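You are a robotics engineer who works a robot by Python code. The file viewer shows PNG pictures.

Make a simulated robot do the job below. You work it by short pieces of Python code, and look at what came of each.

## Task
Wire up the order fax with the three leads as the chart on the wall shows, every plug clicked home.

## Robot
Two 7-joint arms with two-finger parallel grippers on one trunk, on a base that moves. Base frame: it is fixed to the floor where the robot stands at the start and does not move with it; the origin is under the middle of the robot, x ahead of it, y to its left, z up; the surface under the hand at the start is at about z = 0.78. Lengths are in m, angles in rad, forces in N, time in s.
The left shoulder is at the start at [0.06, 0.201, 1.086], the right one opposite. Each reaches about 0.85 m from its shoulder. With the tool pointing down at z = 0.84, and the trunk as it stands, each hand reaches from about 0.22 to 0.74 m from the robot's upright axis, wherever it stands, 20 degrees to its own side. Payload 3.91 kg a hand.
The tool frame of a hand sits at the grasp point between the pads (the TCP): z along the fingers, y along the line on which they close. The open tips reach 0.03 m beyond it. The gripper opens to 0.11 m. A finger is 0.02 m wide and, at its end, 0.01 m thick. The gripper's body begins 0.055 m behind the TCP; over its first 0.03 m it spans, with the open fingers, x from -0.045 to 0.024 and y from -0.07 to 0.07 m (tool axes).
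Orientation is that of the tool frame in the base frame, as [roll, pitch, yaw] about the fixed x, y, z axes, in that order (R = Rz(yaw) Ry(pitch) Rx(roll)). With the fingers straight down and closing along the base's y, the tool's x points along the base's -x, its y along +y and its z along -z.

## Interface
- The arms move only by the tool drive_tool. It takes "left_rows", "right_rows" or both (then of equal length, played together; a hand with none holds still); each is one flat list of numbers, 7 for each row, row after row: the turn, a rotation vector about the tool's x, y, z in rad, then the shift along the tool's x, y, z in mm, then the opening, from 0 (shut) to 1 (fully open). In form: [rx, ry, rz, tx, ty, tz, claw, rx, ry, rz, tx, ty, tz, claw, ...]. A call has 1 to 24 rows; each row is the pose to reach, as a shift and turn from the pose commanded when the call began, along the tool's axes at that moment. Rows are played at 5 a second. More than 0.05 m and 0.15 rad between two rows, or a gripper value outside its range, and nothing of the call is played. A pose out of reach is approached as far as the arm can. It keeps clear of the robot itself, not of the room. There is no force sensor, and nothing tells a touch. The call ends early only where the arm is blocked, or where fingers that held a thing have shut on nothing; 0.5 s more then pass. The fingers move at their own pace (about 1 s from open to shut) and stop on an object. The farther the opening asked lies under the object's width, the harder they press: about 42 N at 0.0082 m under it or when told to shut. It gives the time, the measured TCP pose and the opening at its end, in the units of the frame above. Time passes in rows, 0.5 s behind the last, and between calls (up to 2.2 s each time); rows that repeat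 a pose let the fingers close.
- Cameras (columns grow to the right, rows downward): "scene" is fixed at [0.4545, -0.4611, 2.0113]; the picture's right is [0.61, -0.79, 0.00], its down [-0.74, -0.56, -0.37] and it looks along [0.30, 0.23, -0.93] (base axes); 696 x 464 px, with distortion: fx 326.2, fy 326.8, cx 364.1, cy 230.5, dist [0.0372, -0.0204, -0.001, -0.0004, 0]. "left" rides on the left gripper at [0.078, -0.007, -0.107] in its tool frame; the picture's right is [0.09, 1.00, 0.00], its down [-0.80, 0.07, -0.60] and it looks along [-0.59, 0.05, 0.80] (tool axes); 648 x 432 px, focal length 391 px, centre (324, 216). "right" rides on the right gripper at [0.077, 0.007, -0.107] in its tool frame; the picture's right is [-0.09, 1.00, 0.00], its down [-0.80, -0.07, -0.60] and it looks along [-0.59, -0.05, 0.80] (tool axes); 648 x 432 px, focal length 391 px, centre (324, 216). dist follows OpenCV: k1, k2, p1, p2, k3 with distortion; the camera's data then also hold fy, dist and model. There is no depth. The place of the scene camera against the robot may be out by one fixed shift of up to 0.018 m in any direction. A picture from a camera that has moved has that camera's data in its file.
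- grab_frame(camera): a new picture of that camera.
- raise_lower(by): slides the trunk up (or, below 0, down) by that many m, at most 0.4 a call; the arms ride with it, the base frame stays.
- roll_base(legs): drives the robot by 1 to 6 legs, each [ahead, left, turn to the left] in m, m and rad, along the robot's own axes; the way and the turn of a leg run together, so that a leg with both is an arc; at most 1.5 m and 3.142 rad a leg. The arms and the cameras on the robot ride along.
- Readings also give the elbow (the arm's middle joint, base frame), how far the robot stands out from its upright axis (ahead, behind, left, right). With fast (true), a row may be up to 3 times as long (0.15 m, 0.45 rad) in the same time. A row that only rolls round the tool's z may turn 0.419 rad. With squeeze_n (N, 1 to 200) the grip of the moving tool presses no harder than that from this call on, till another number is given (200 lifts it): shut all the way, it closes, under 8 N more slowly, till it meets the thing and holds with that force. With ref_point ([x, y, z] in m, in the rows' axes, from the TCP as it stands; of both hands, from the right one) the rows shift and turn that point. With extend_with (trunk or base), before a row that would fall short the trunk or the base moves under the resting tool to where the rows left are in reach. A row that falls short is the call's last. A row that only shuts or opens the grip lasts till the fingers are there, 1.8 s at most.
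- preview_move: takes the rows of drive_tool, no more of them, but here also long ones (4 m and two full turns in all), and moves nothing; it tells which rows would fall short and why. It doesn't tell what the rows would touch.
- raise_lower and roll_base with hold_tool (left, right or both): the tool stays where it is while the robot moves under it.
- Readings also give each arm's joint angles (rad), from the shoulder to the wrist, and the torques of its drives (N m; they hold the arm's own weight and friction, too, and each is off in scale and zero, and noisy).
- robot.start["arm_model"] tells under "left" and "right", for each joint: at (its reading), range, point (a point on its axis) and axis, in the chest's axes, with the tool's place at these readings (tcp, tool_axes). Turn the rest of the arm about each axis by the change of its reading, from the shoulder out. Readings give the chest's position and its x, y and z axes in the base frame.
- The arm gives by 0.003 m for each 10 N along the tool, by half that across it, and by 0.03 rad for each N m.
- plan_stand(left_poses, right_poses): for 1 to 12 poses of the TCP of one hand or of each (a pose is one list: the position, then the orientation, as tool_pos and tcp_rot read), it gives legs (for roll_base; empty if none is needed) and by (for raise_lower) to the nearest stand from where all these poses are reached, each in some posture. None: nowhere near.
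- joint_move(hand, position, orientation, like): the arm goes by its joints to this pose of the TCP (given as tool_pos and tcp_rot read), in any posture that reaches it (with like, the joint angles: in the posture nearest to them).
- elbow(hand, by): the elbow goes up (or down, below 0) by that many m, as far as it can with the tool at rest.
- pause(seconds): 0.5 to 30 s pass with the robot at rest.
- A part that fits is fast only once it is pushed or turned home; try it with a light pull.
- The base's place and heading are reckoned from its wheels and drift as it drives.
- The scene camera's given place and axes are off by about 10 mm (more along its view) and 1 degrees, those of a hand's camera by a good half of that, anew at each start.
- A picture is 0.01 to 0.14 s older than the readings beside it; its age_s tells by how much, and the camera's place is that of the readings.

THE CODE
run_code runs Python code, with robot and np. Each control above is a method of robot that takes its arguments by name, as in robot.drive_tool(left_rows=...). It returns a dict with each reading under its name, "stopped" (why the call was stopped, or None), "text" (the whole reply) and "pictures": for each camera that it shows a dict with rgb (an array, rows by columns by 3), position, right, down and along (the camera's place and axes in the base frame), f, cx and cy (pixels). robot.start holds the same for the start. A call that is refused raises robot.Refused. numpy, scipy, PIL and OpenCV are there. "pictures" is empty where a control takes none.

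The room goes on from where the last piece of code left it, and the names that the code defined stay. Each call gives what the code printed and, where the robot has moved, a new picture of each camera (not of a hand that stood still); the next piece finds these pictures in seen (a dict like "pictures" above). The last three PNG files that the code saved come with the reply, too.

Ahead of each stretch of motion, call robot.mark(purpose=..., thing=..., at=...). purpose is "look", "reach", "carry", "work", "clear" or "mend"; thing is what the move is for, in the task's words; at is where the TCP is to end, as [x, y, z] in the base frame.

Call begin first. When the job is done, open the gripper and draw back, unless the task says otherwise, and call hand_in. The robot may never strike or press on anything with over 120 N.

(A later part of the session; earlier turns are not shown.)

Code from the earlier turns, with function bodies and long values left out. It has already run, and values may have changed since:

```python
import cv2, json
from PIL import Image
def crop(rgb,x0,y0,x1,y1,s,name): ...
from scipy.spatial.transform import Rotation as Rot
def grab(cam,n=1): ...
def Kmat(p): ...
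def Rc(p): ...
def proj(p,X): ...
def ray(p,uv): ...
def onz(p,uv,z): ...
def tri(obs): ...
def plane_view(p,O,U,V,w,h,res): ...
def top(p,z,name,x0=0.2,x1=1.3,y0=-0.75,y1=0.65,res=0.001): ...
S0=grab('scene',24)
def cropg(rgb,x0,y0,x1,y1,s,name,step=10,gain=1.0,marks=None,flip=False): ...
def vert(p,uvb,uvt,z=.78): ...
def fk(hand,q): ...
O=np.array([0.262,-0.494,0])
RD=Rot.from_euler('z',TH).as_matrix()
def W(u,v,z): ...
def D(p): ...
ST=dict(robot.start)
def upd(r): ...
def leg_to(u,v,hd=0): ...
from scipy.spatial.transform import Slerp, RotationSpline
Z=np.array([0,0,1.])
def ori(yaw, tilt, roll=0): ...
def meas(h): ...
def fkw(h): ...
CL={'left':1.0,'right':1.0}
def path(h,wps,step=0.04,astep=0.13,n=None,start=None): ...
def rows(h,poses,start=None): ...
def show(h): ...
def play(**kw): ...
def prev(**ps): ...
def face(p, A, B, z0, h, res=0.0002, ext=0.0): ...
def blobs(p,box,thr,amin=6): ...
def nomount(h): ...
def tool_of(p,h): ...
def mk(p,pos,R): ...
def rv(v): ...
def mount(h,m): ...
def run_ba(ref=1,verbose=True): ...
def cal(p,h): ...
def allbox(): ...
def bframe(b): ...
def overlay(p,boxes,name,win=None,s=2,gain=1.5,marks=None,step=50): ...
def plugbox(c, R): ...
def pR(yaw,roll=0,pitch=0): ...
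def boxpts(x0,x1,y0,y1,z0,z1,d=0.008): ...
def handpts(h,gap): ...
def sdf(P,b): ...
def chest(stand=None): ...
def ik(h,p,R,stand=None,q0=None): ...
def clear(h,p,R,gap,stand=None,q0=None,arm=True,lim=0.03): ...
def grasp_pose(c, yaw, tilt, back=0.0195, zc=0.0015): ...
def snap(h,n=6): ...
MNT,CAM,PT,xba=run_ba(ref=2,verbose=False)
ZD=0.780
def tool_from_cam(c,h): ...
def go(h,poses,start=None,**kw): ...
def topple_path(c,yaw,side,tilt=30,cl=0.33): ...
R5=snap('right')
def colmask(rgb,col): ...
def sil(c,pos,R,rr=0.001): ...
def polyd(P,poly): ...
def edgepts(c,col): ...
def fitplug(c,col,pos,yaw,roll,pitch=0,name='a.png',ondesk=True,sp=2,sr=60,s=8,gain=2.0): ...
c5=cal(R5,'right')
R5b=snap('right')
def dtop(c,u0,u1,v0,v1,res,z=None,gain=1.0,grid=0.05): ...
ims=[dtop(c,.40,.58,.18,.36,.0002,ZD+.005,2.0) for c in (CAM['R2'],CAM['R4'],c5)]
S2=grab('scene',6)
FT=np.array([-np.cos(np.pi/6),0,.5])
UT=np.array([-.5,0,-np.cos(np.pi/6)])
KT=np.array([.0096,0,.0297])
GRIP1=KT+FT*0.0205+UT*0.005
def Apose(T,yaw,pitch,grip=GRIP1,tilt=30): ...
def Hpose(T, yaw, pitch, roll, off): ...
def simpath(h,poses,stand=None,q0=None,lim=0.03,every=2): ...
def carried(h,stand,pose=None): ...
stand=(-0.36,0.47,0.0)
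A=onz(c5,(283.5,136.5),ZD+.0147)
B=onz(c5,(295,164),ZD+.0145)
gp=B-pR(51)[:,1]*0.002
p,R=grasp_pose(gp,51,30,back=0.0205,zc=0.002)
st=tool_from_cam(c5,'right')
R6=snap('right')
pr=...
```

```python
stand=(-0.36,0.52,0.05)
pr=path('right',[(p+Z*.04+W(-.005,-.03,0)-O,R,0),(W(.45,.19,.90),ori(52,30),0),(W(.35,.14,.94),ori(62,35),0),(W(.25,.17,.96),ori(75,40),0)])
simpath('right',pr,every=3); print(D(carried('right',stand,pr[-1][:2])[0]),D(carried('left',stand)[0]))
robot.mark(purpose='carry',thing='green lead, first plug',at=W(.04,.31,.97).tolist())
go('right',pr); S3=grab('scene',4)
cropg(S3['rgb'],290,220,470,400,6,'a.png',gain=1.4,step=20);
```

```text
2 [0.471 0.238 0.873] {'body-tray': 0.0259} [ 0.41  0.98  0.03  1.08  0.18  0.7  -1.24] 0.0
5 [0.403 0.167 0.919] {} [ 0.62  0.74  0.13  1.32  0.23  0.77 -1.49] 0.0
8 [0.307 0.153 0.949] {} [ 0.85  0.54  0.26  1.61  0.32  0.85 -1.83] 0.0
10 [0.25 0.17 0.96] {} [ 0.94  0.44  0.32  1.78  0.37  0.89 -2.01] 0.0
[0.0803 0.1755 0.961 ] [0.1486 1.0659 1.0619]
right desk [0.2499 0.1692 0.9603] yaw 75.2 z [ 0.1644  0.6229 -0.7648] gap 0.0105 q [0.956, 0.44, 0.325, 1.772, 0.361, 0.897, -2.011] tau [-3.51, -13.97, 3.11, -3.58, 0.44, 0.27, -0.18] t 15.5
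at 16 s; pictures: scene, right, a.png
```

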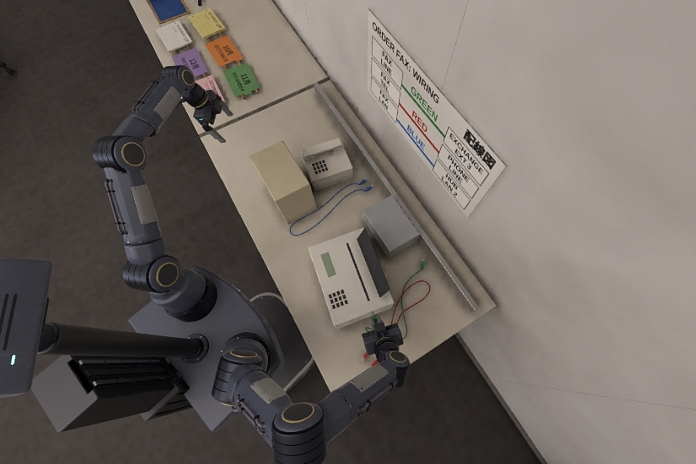

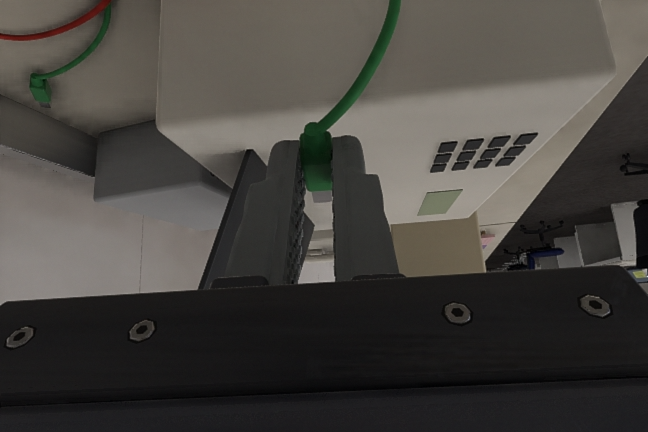

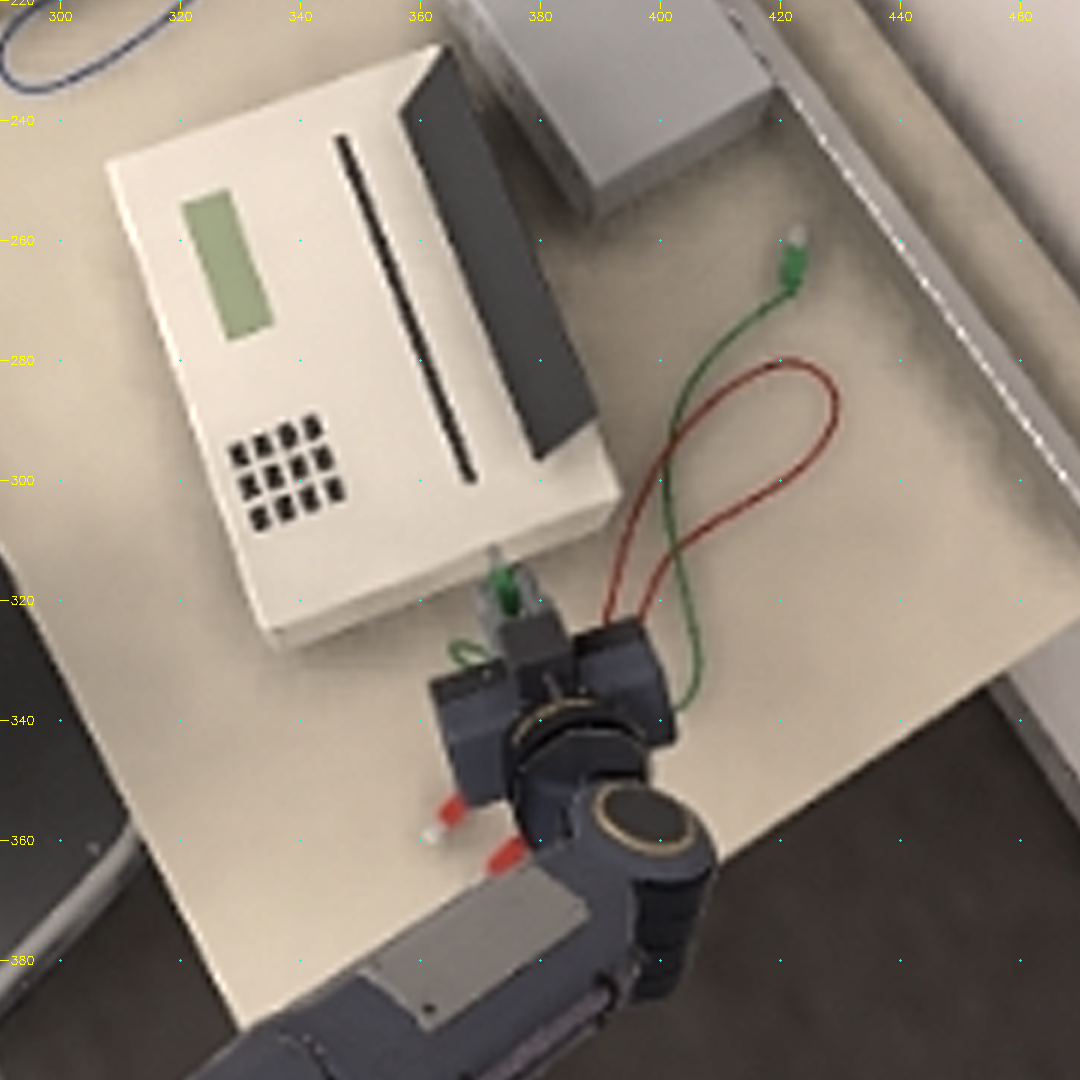

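```python
r=upd(robot.roll_base(legs=[leg_to(*stand)])); show('right'); show('left')
T=W(0.04,0.29,0.95); YW,PT_=80,15
s=meas('left'); Hp=Hpose(T,YW,PT_,0,.035); sl=Slerp([0,1],Rot.from_matrix([s[1],Hp[1]]))
pl=path('left',[(W(.05,.88,1.075),sl(.3).as_matrix(),.7),(*Hpose(T,YW,PT_,0,.12),.3),(*Hp,.27)],step=.044,astep=.135)
pr=path('right',[(*Apose(T,YW,PT_),0)],n=len(pl)-8); pr+=[pr[-1]]*8
simpath('left',pl,every=4); simpath('right',pr,every=8); prev(left=pl,right=pr)
```

```text
right desk [0.081  0.1777 0.9598] yaw 63.6 z [ 0.2866  0.5761 -0.7655] gap 0.0105 q [0.955, 0.44, 0.325, 1.773, 0.361, 0.894, -2.009] tau [-3.12, -14.22, 3.28, -3.96, 0.49, 0.31, -0.18] t 17.3
left desk [0.1506 1.0677 1.0624] yaw -47.5 z [ 0.1757 -0.1851 -0.9669] gap 0.11 q [0.56, 0.661, 0.003, 0.846, -0.038, 1.408, -1.463] tau [-4.55, -16.17, 2.15, -6.39, 0.28, -0.1, 0.02] t 17.3
3 [0.097 0.967 1.069] {} [ 0.37  0.5  -0.07  1.18 -0.08  1.47 -0.99] 0.0
7 [0.051 0.851 1.069] {} [ 0.2   0.43 -0.09  1.43  0.01  1.56 -0.46] 0.0
11 [0.055 0.719 1.044] {} [ 0.05  0.57 -0.08  1.52  0.28  1.53  0.08] 0.0
15 [0.06  0.587 1.018] {} [-0.05  0.73 -0.03  1.62  0.64  1.34  0.47] 0.0
19 [0.064 0.469 0.996] {} [-0.13  0.9   0.07  1.7   1.03  1.07  0.66] 0.0
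23 [0.051 0.352 0.967] {} [-0.26  1.1   0.19  1.65  1.29  0.83  0.62] 0.0
7 [0.058 0.218 0.964] {} [ 0.95  0.42  0.37  1.85  0.36  0.92 -2.09] 0.0
15 [0.034 0.258 0.968] {} [ 0.94  0.41  0.41  1.94  0.35  0.95 -2.16] 0.0
23 [0.034 0.258 0.968] {} [ 0.94  0.41  0.41  1.94  0.35  0.95 -2.16] 0.0
every row is in reach
at 17 s; pictures: scene, right, left
```

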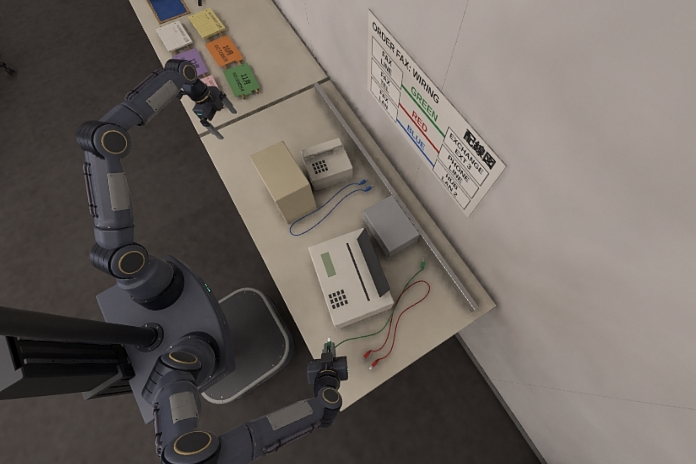

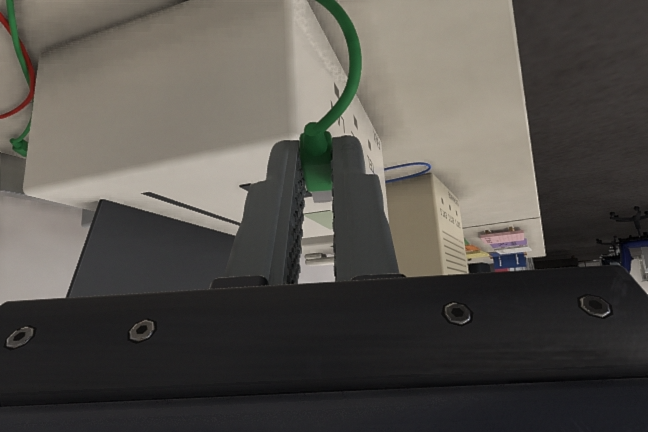

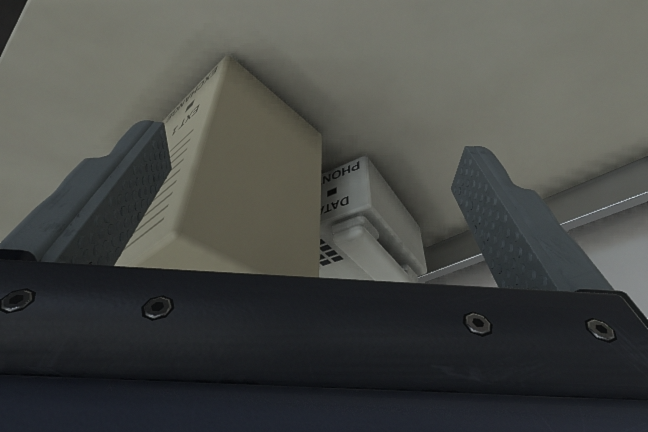

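```python
L4=snap('left',4)
robot.mark(purpose='reach',thing='green lead, first plug: its nose, with the left hand',at=pl[-1][0].tolist())
r=play(left=pl,right=pr)
L5=snap('left'); R7=snap('right'); cl=cal(L5,'left'); cr=cal(R7,'right')
def held(c,h,grip=GRIP1,roll=90):
    t,R=tool_from_cam(c,h); f=R@FT; up=R@UT; return t+R@grip, rv(f*np.radians(roll))@np.stack([f,np.cross(up,f),up],1)
def fingers(c,h,gap):
    t,R=tool_from_cam(c,h); return [(t+R@[0,s*(gap/2+.005),.0197],R,np.array([.0096,.005,.01])) for s in(-1,1)]
pb=plugbox(*held(cr,'right'))
overlay(cl,pb+fingers(cr,'right',.011),'a.png',(240,110,400,290),6,2.0,step=20)
overlay(cr,pb+fingers(cl,'left',.03),'b.png',(240,110,400,290),6,2.0,step=20);
```

```text
left desk [0.0508 0.3513 0.9661] yaw 79.9 z [-0.1695 -0.9507 -0.2598] gap 0.031 q [-0.248, 1.101, 0.209, 1.665, 1.29, 0.822, 0.602] tau [-4.68, -14.65, 4.18, -2.8, 0.33, 0.99, 0.01] t 23.2
right desk [0.0338 0.2574 0.9676] yaw 80.0 z [ 0.1205  0.6972 -0.7067] gap 0.0105 q [0.942, 0.4, 0.41, 1.948, 0.354, 0.944, -2.161] tau [-2.98, -13.15, 3.35, -3.17, 0.52, 0.57, -0.2] t 23.2
at 23 s; pictures: scene, right, left, a.png, b.png
```

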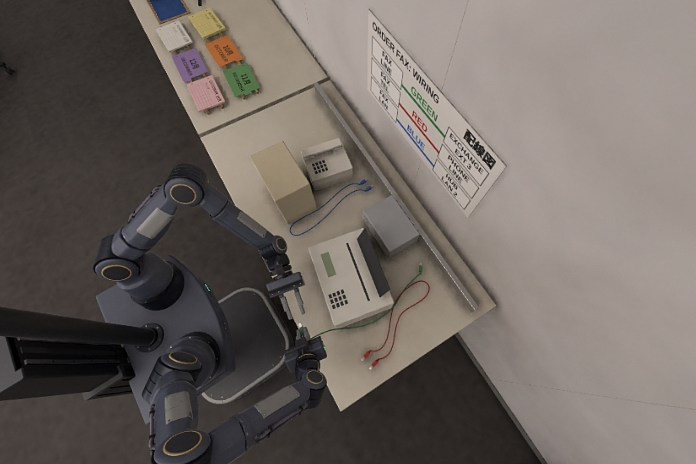

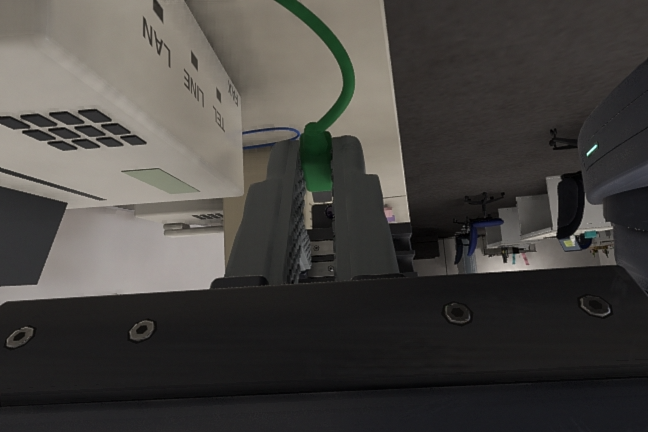

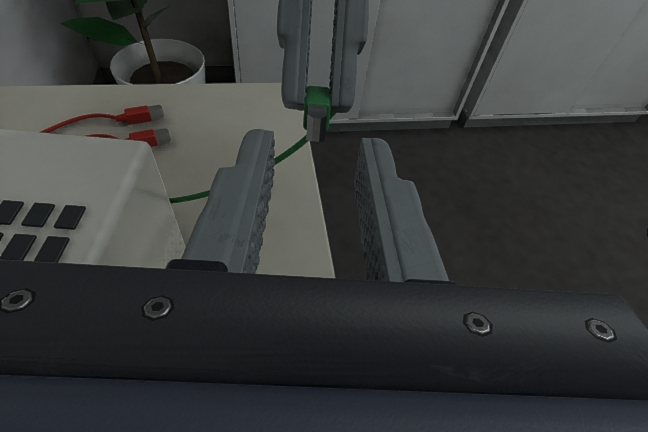

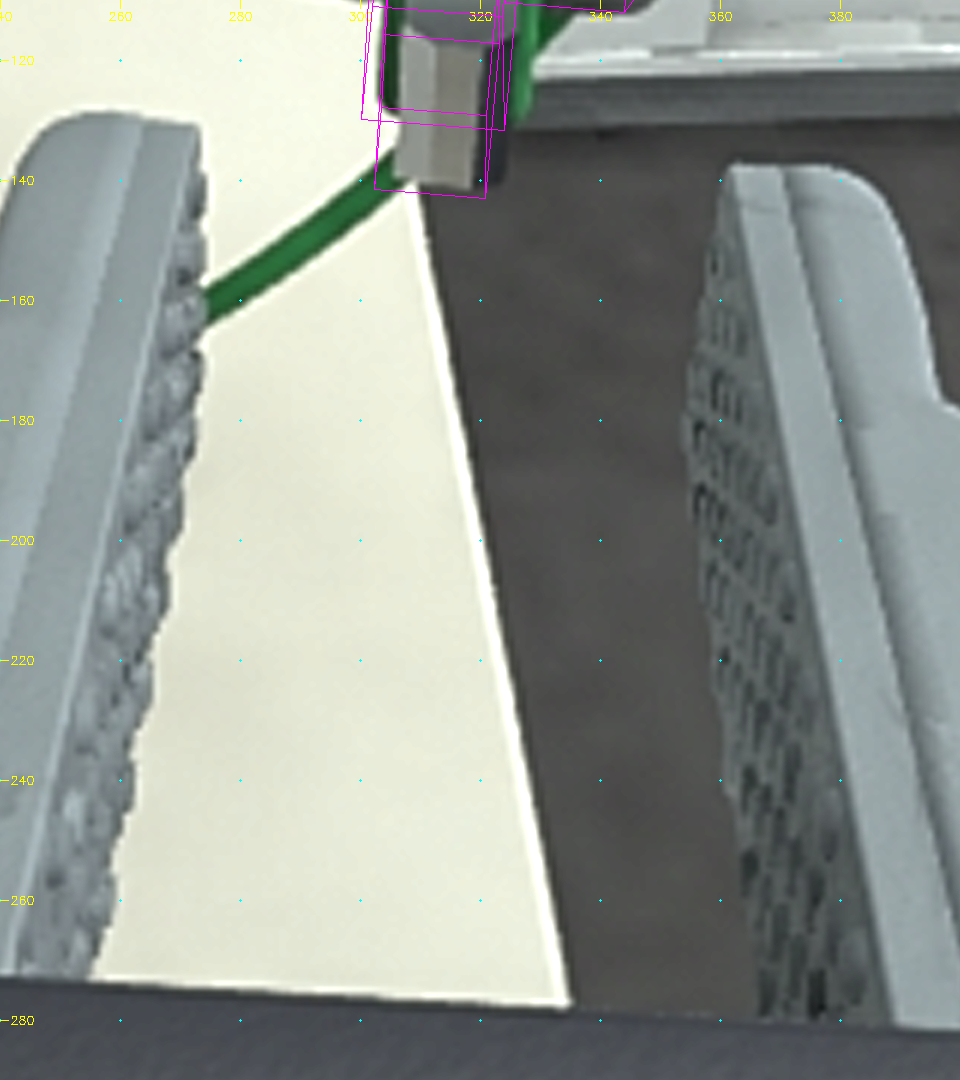

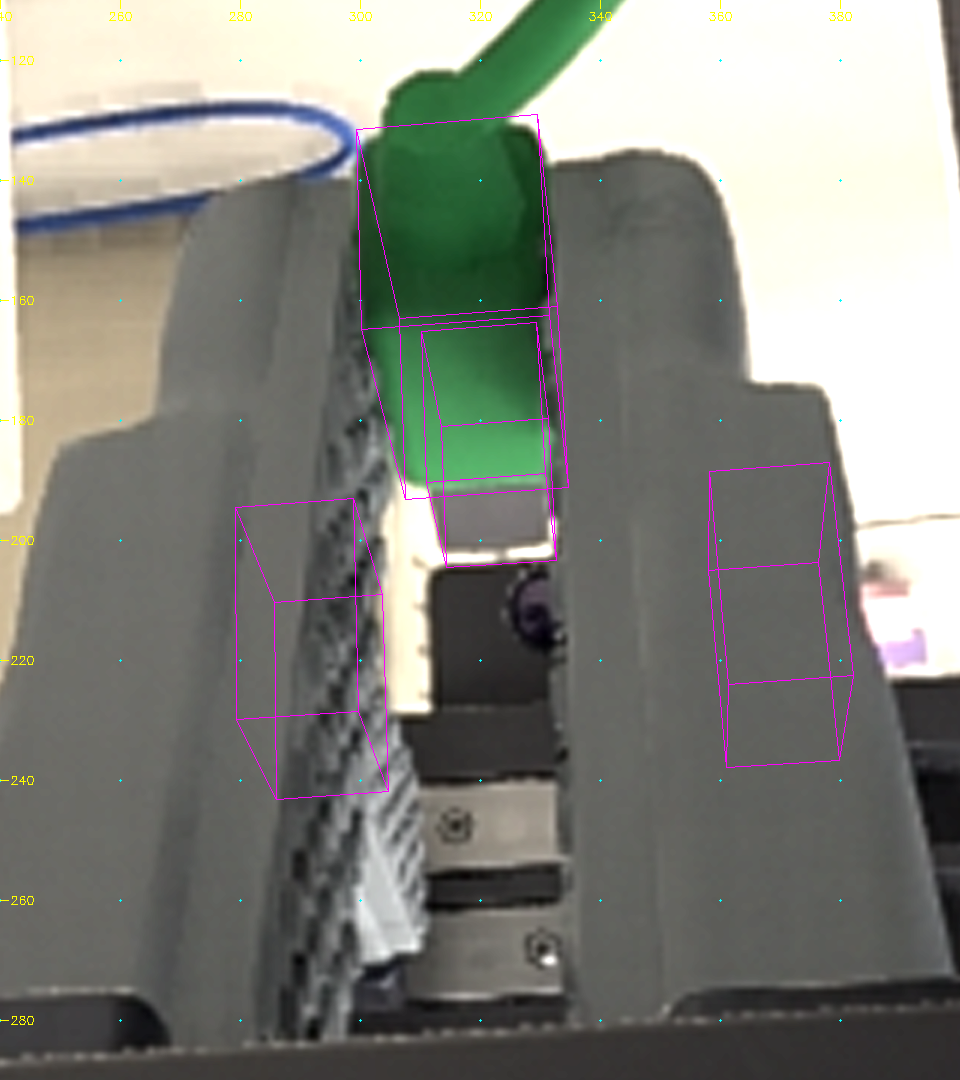

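```python
a=overlay(cl,pb+fingers(cr,'right',.011),None,(280,70,360,150),10,2.0,step=10); b=cropg(L5['rgb'],280,70,360,150,10,None,gain=2.2)
Image.fromarray(np.hstack([a,b])).save('a.png')
tl,Rl=tool_from_cam(cl,'left'); P,Rp=held(cr,'right'); print('plug in left tool',Rl.T@(P-tl),Rl.T@Rp)
```

```text
plug in left tool [ 0.0014 -0.0016  0.0649] [[ 0.0013  1.     -0.0023]
 [-0.001  -0.0023 -1.    ]
 [-1.      0.0013  0.001 ]]
at 23 s; pictures: a.png
```

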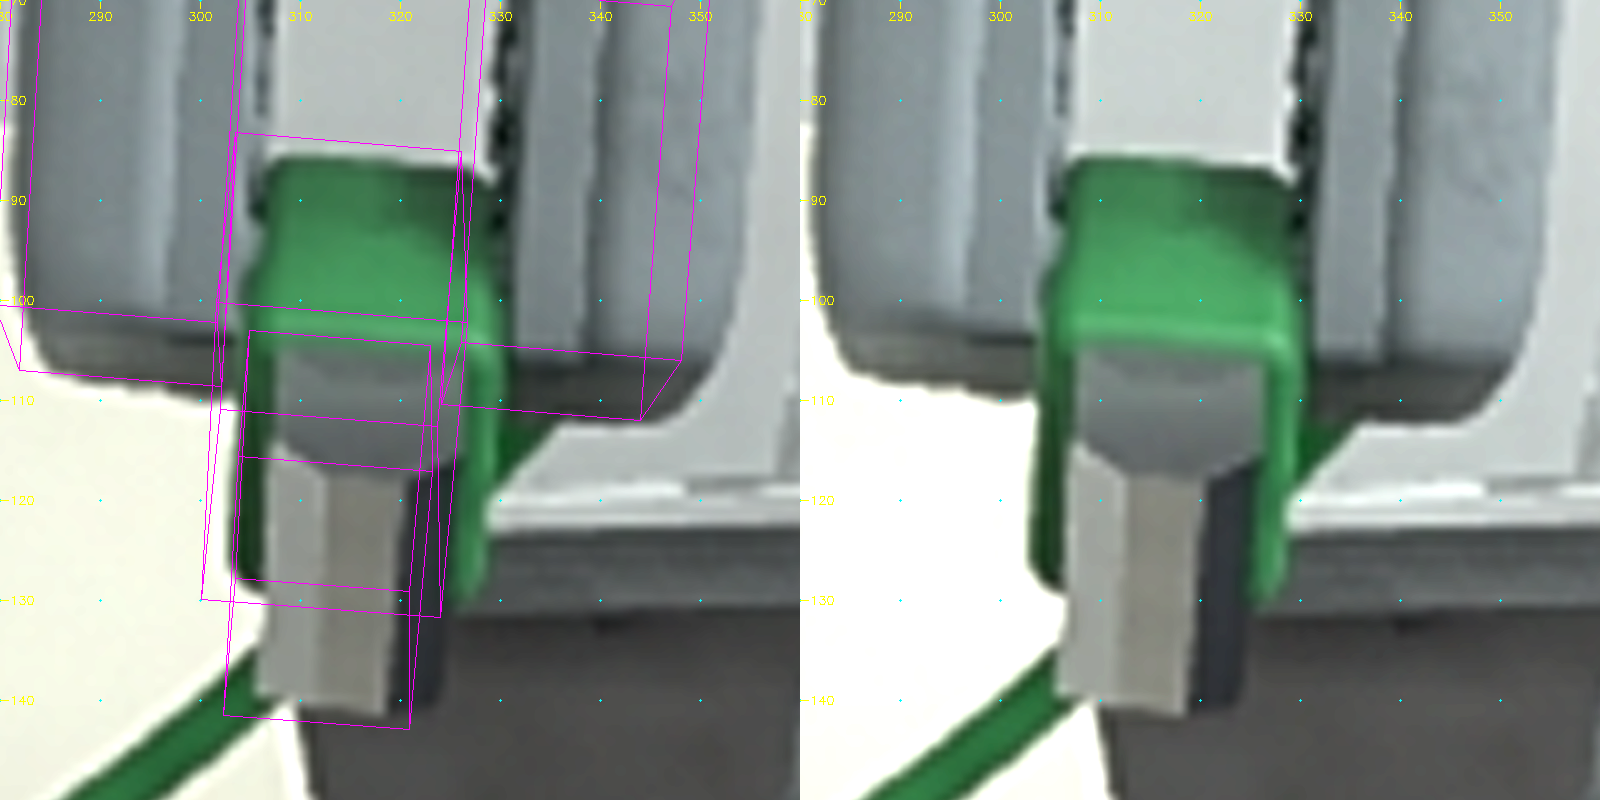

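```python
PL=[0.022,0.0138,0.0112,0.014,0.011,0.008]
def rel(h,steps,**kw):
    # steps: (rotvec, shift in mm, claw) in the tool's axes
    r=upd(robot.drive_tool(**{h+'_rows':[float(x) for a,t,c in steps for x in (*a,*t,c)]},**kw)); CL[h]=steps[-1][2]
    if r['stopped']: print(r['text'])
    show(h); return r
z3=(0,0,0)
rel('left',[(z3,(.4,0,15),.22),(z3,(.7,0,27),.18),(z3,(.7,0,31.5),.16),(z3,(.7,0,31.5),0)],squeeze_n=42)
L6=snap('left',4); R8=snap('right',4)
Image.fromarray(np.hstack([cropg(L6['rgb'],260,80,380,210,6,None,gain=2.2,step=20),cropg(R8['rgb'],260,110,380,240,6,None,gain=2.2,step=20)])).save('a.png')
```

```text
left desk [0.0443 0.3215 0.9595] yaw 79.9 z [-0.1693 -0.9515 -0.2569] gap 0.0067 q [-0.29, 1.157, 0.237, 1.623, 1.326, 0.771, 0.593] tau [-5.48, -14.78, 4.91, -2.3, 0.3, 0.99, -0.01] t 24.6
at 25 s; pictures: scene, left, a.png
```

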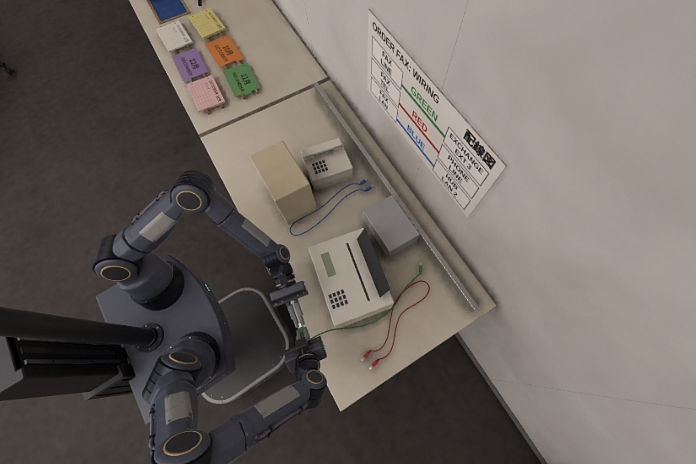

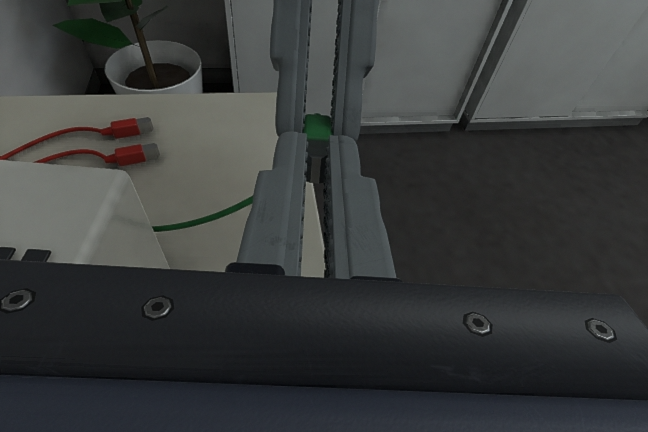

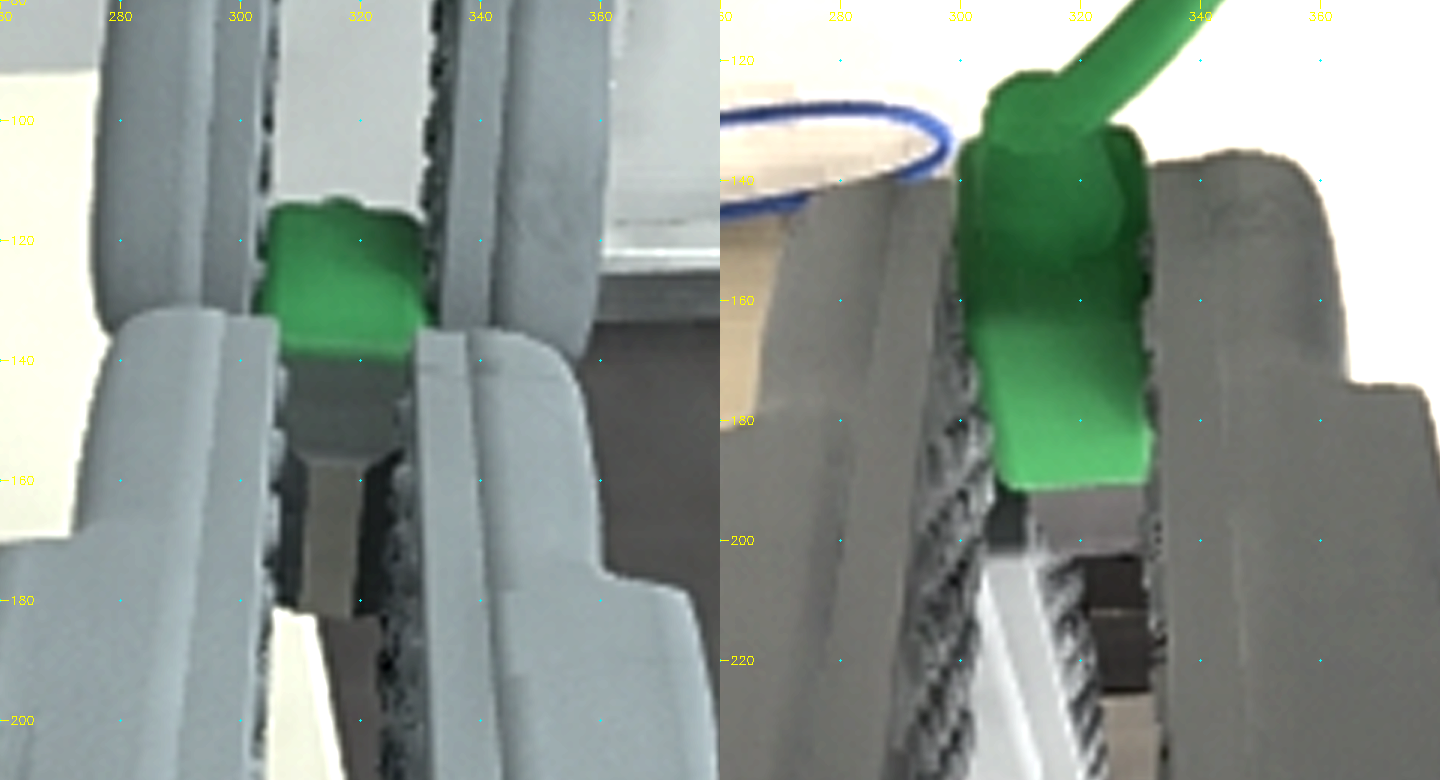

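```python
def rel2(left,right,**kw):
    f=lambda S:[float(x) for a,t,c in S for x in (*a,*t,c)]
    r=upd(robot.drive_tool(left_rows=f(left),right_rows=f(right),**kw)); CL['left']=left[-1][2]; CL['right']=right[-1][2]
    if r['stopped']: print(r['text'])
    show('left'); show('right'); return r
GRIP2=KT+FT*0.0205+UT*0.010
robot.mark(purpose='work',thing='green lead, first plug: quarter turn',at=ST['left_tool_pos'])
fr=[0,.15,.38,.62,.85,1]
rel2([((0,0,np.pi/2*a),z3,0) for a in fr],[(z3,-UT*5*a,.26) for a in fr])
L7=snap('left',4); R9=snap('right',4); cl=cal(L7,'left'); cr=cal(R9,'right'); pb=plugbox(*held(cr,'right',GRIP2,0))
Image.fromarray(np.hstack([overlay(cl,pb,None,(260,80,380,210),6,2.2,step=20),overlay(cr,pb,None,(260,110,380,240),6,2.2,step=20)])).save('a.png')
```

```text
left desk [0.0448 0.3199 0.9583] yaw -11.5 z [-0.1668 -0.9508 -0.2611] gap 0.0067 q [-0.164, 1.194, 0.419, 1.625, 1.157, 0.637, -0.916] tau [-5.62, -14.89, 5.3, -2.27, 0.46, 0.79, 0.09] t 26.7
right desk [0.0354 0.2589 0.9625] yaw 80.0 z [ 0.1188  0.6982 -0.706 ] gap 0.0287 q [0.939, 0.41, 0.408, 1.95, 0.353, 0.935, -2.161] tau [-2.87, -12.63, 3.21, -3.21, 0.52, 0.53, -0.2] t 26.7
at 27 s; pictures: scene, right, left, a.png
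```

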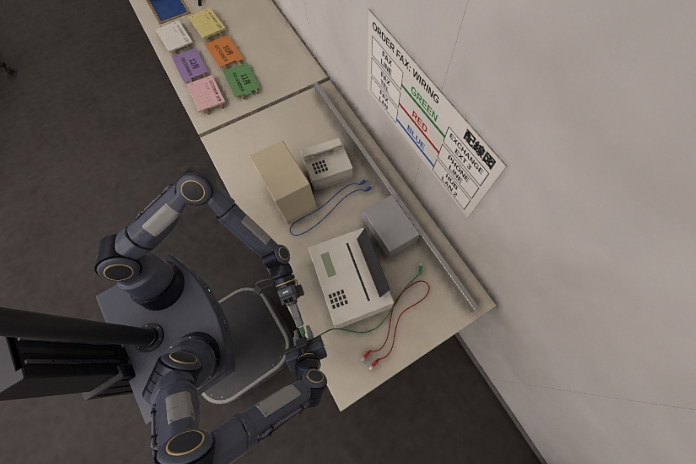

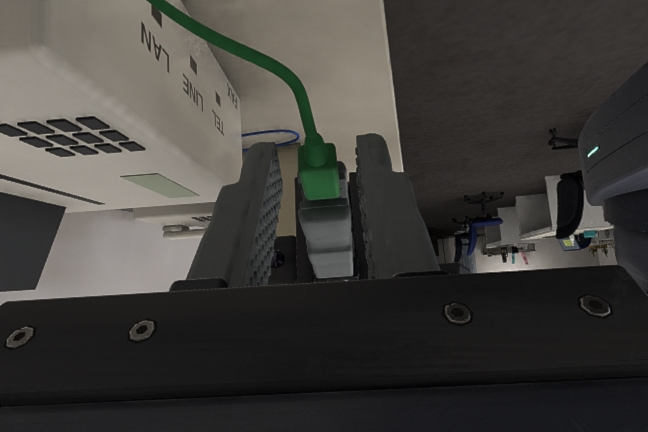

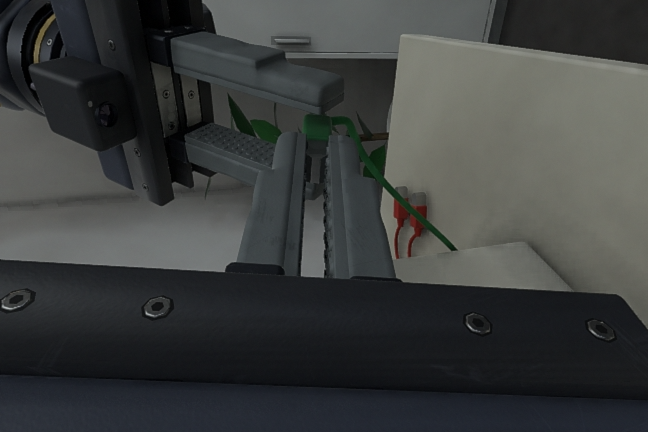

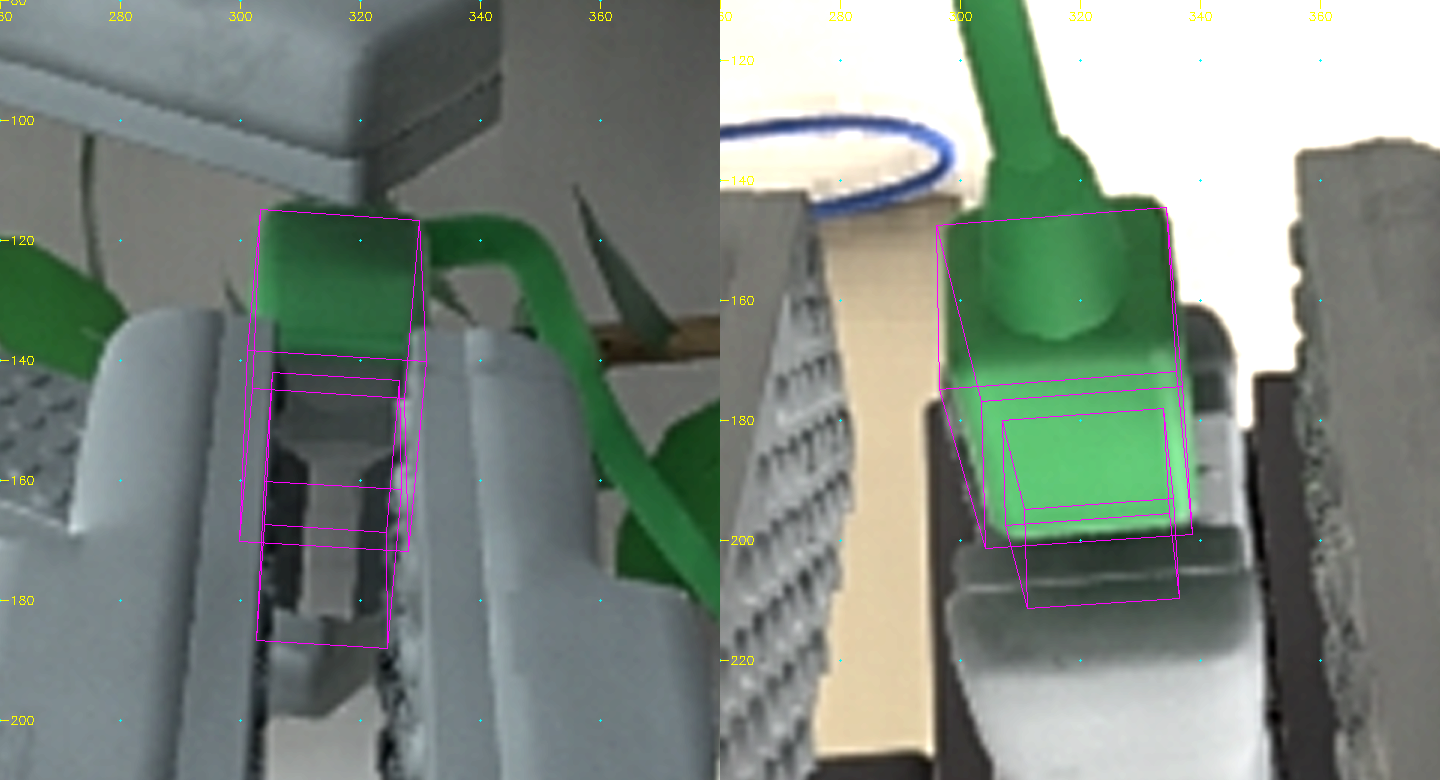

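```python
def ins_pose(S,yaw,d,grip=GRIP2,tilt=30):
    # nose tip d before the socket's mouth S
    R=ori(yaw,tilt); return S-pR(yaw)[:,0]*(d+PL[3])-R@grip,R
S_LINE=W(.1586,.3897,.820)
pA=ins_pose(S_LINE,-11.2,.02)
rel('right',[(z3,z3,0)]); print(ST['right_finger_gap'])
assert 0.0115<ST['right_finger_gap']<0.015
rel('left',[(z3,z3,.2)])
n=15
pl=path('left',[(*Hpose(T,YW,PT_,-90,.04),.22),(W(.03,.61,1.02),Hpose(T,90,15,0,0)[1],.27)],n=n,step=.025,astep=.14)
s=meas('right'); pr=[(*s,0)]*2+path('right',[(W(.06,.35,.89),ori(15,33),0),(*pA,0)],n=n-2)
def hh(a,b):
    from scipy.spatial import cKDTree
    A=a[0]+np.vstack(list(handpts('left',a[2]*.11).values()))@a[1].T; B=b[0]+np.vstack(list(handpts('right',b[2]*.11).values()))@b[1].T; return cKDTree(A).query(B)[0].min()
print(np.round([hh(a,b) for a,b in zip(pl,pr)],3)); simpath('left',pl,every=5); simpath('right',pr,every=3); prev(left=pl,right=pr)
def maxstep(ps,h):
    q=[meas(h)]+ps; return max(np.linalg.norm(a[0]-b[0]) for a,b in zip(q,q[1:])),max(Rot.from_matrix(a[1].T@b[1]).magnitude() for a,b in zip(q,q[1:]))
print(maxstep(pl,'left'),maxstep(pr,'right'))
```

```text
right desk [0.0352 0.2587 0.9627] yaw 80.2 z [ 0.1215  0.6956 -0.7081] gap 0.0131 q [0.942, 0.407, 0.41, 1.953, 0.354, 0.93, -2.168] tau [-3.1, -12.76, 3.24, -3.85, 0.54, 0.38, -0.19] t 27.5
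0.0131
left desk [0.0447 0.3208 0.9587] yaw -10.4 z [-0.1662 -0.9509 -0.2611] gap 0.0217 q [-0.164, 1.192, 0.419, 1.628, 1.159, 0.635, -0.911] tau [-5.28, -14.82, 5.24, -2.83, 0.34, 0.94, 0.1] t 28.3
[0.027 0.045 0.054 0.065 0.079 0.093 0.097 0.094 0.096 0.101 0.105 0.105 0.107 0.11  0.116]
4 [0.047 0.413 0.98 ] {} [-0.02  1.01  0.33  1.79  1.16  0.79 -0.61] 0.0
9 [0.038 0.52  1.002] {} [0.11 0.78 0.17 1.96 1.15 0.99 0.  ] 0.0
14 [0.03 0.61 1.02] {} [ 0.18  0.6  -0.01  2.    1.04  1.17  0.59] 0.0
2 [0.038 0.267 0.956] {} [ 0.93  0.4   0.41  2.    0.4   0.82 -2.12] 0.0
5 [0.045 0.295 0.934] {} [ 0.88  0.39  0.44  2.2   0.61  0.41 -1.99] 0.0
8 [0.054 0.328 0.907] {} [ 0.89  0.54  0.7   2.35  0.8  -0.23 -1.76] 0.0
11 [0.071 0.364 0.876] {} [ 0.64  0.81  0.73  2.33  0.9  -0.82 -1.38] 0.0
14 [0.099 0.402 0.841] {'finger-desk': 0.0295} [ 0.42  1.06  0.71  2.14  1.02 -1.11 -1.12] 0.0
every row is in reach
(np.float64(0.022474082257843867), 0.1403468543461077) (np.float64(0.020783214351290685), 0.14267730974288917)
at 28 s; pictures: scene, right, left
```

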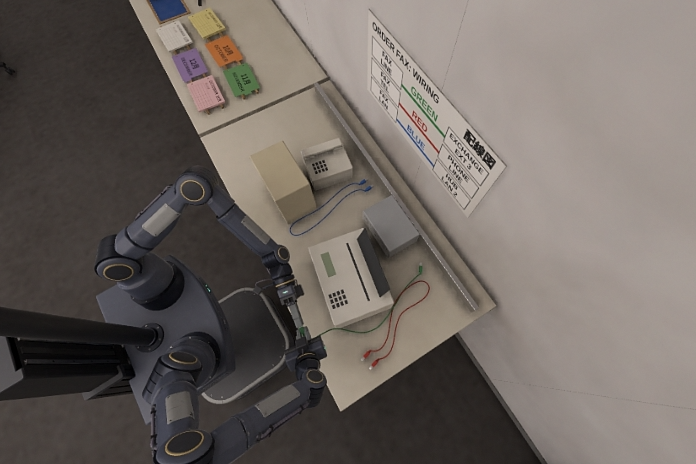

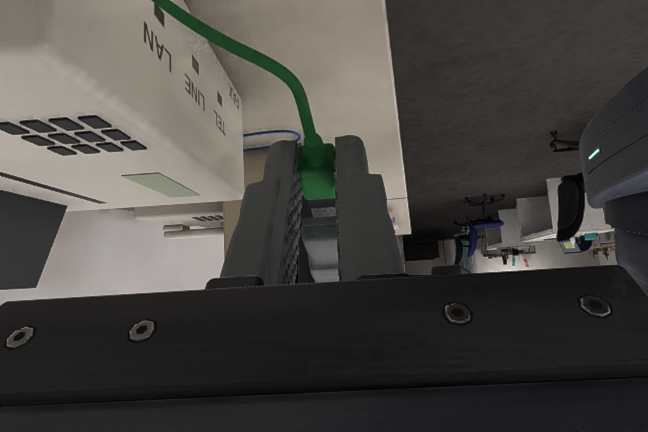

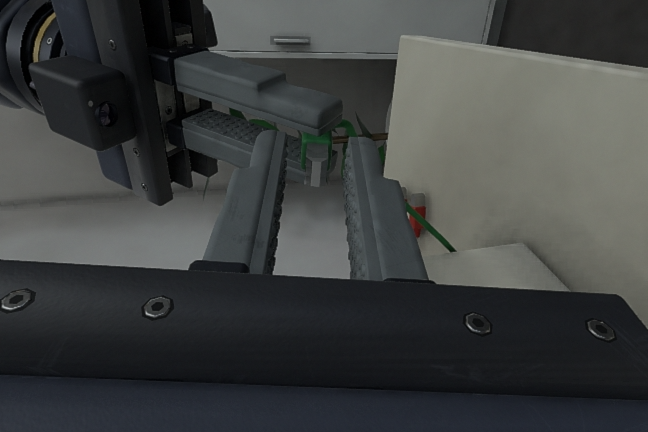

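```python
L8=snap('left',4)
robot.mark(purpose='carry',thing='green lead to FAX LINE',at=pA[0].tolist())
r=play(left=pl,right=pr)
R10=snap('right'); L9=snap('left'); cr=cal(R10,'right'); cl=cal(L9,'left')
def sockbox(S,yaw): return [(S,pR(yaw),np.array([0,.00675,.00485]))]
pb=plugbox(*held(cr,'right',GRIP2,0))
Image.fromarray(np.hstack([overlay(cr,pb+sockbox(S_LINE,-11.2),None,(280,130,370,260),8,1.8,step=10),cropg(R10['rgb'],280,130,370,260,8,None,gain=1.8)])).save('a.png')
u,v=proj(cl,S_LINE).astype(int); overlay(cl,pb+sockbox(S_LINE,-11.2),'b.png',(u-50,v-60,u+90,v+60),8,1.8,step=10);
```

```text
left desk [0.0307 0.6106 1.0181] yaw 89.9 z [-0.0014 -0.967  -0.2549] gap 0.0308 q [0.19, 0.6, 0.002, 2.011, 1.045, 1.169, 0.579] tau [-4.24, -10.51, 3.03, -2.8, 0.55, 0.86, 0.07] t 32.4
right desk [0.0969 0.4026 0.8394] yaw -11.3 z [ 0.4913 -0.099  -0.8653] gap 0.0131 q [0.476, 1.108, 0.777, 2.154, 0.997, -1.187, -1.143] tau [-4.99, -13.67, 5.12, -0.7, -0.4, -0.15, -0.23] t 32.4
at 32 s; pictures: scene, right, left, a.png, b.png
```

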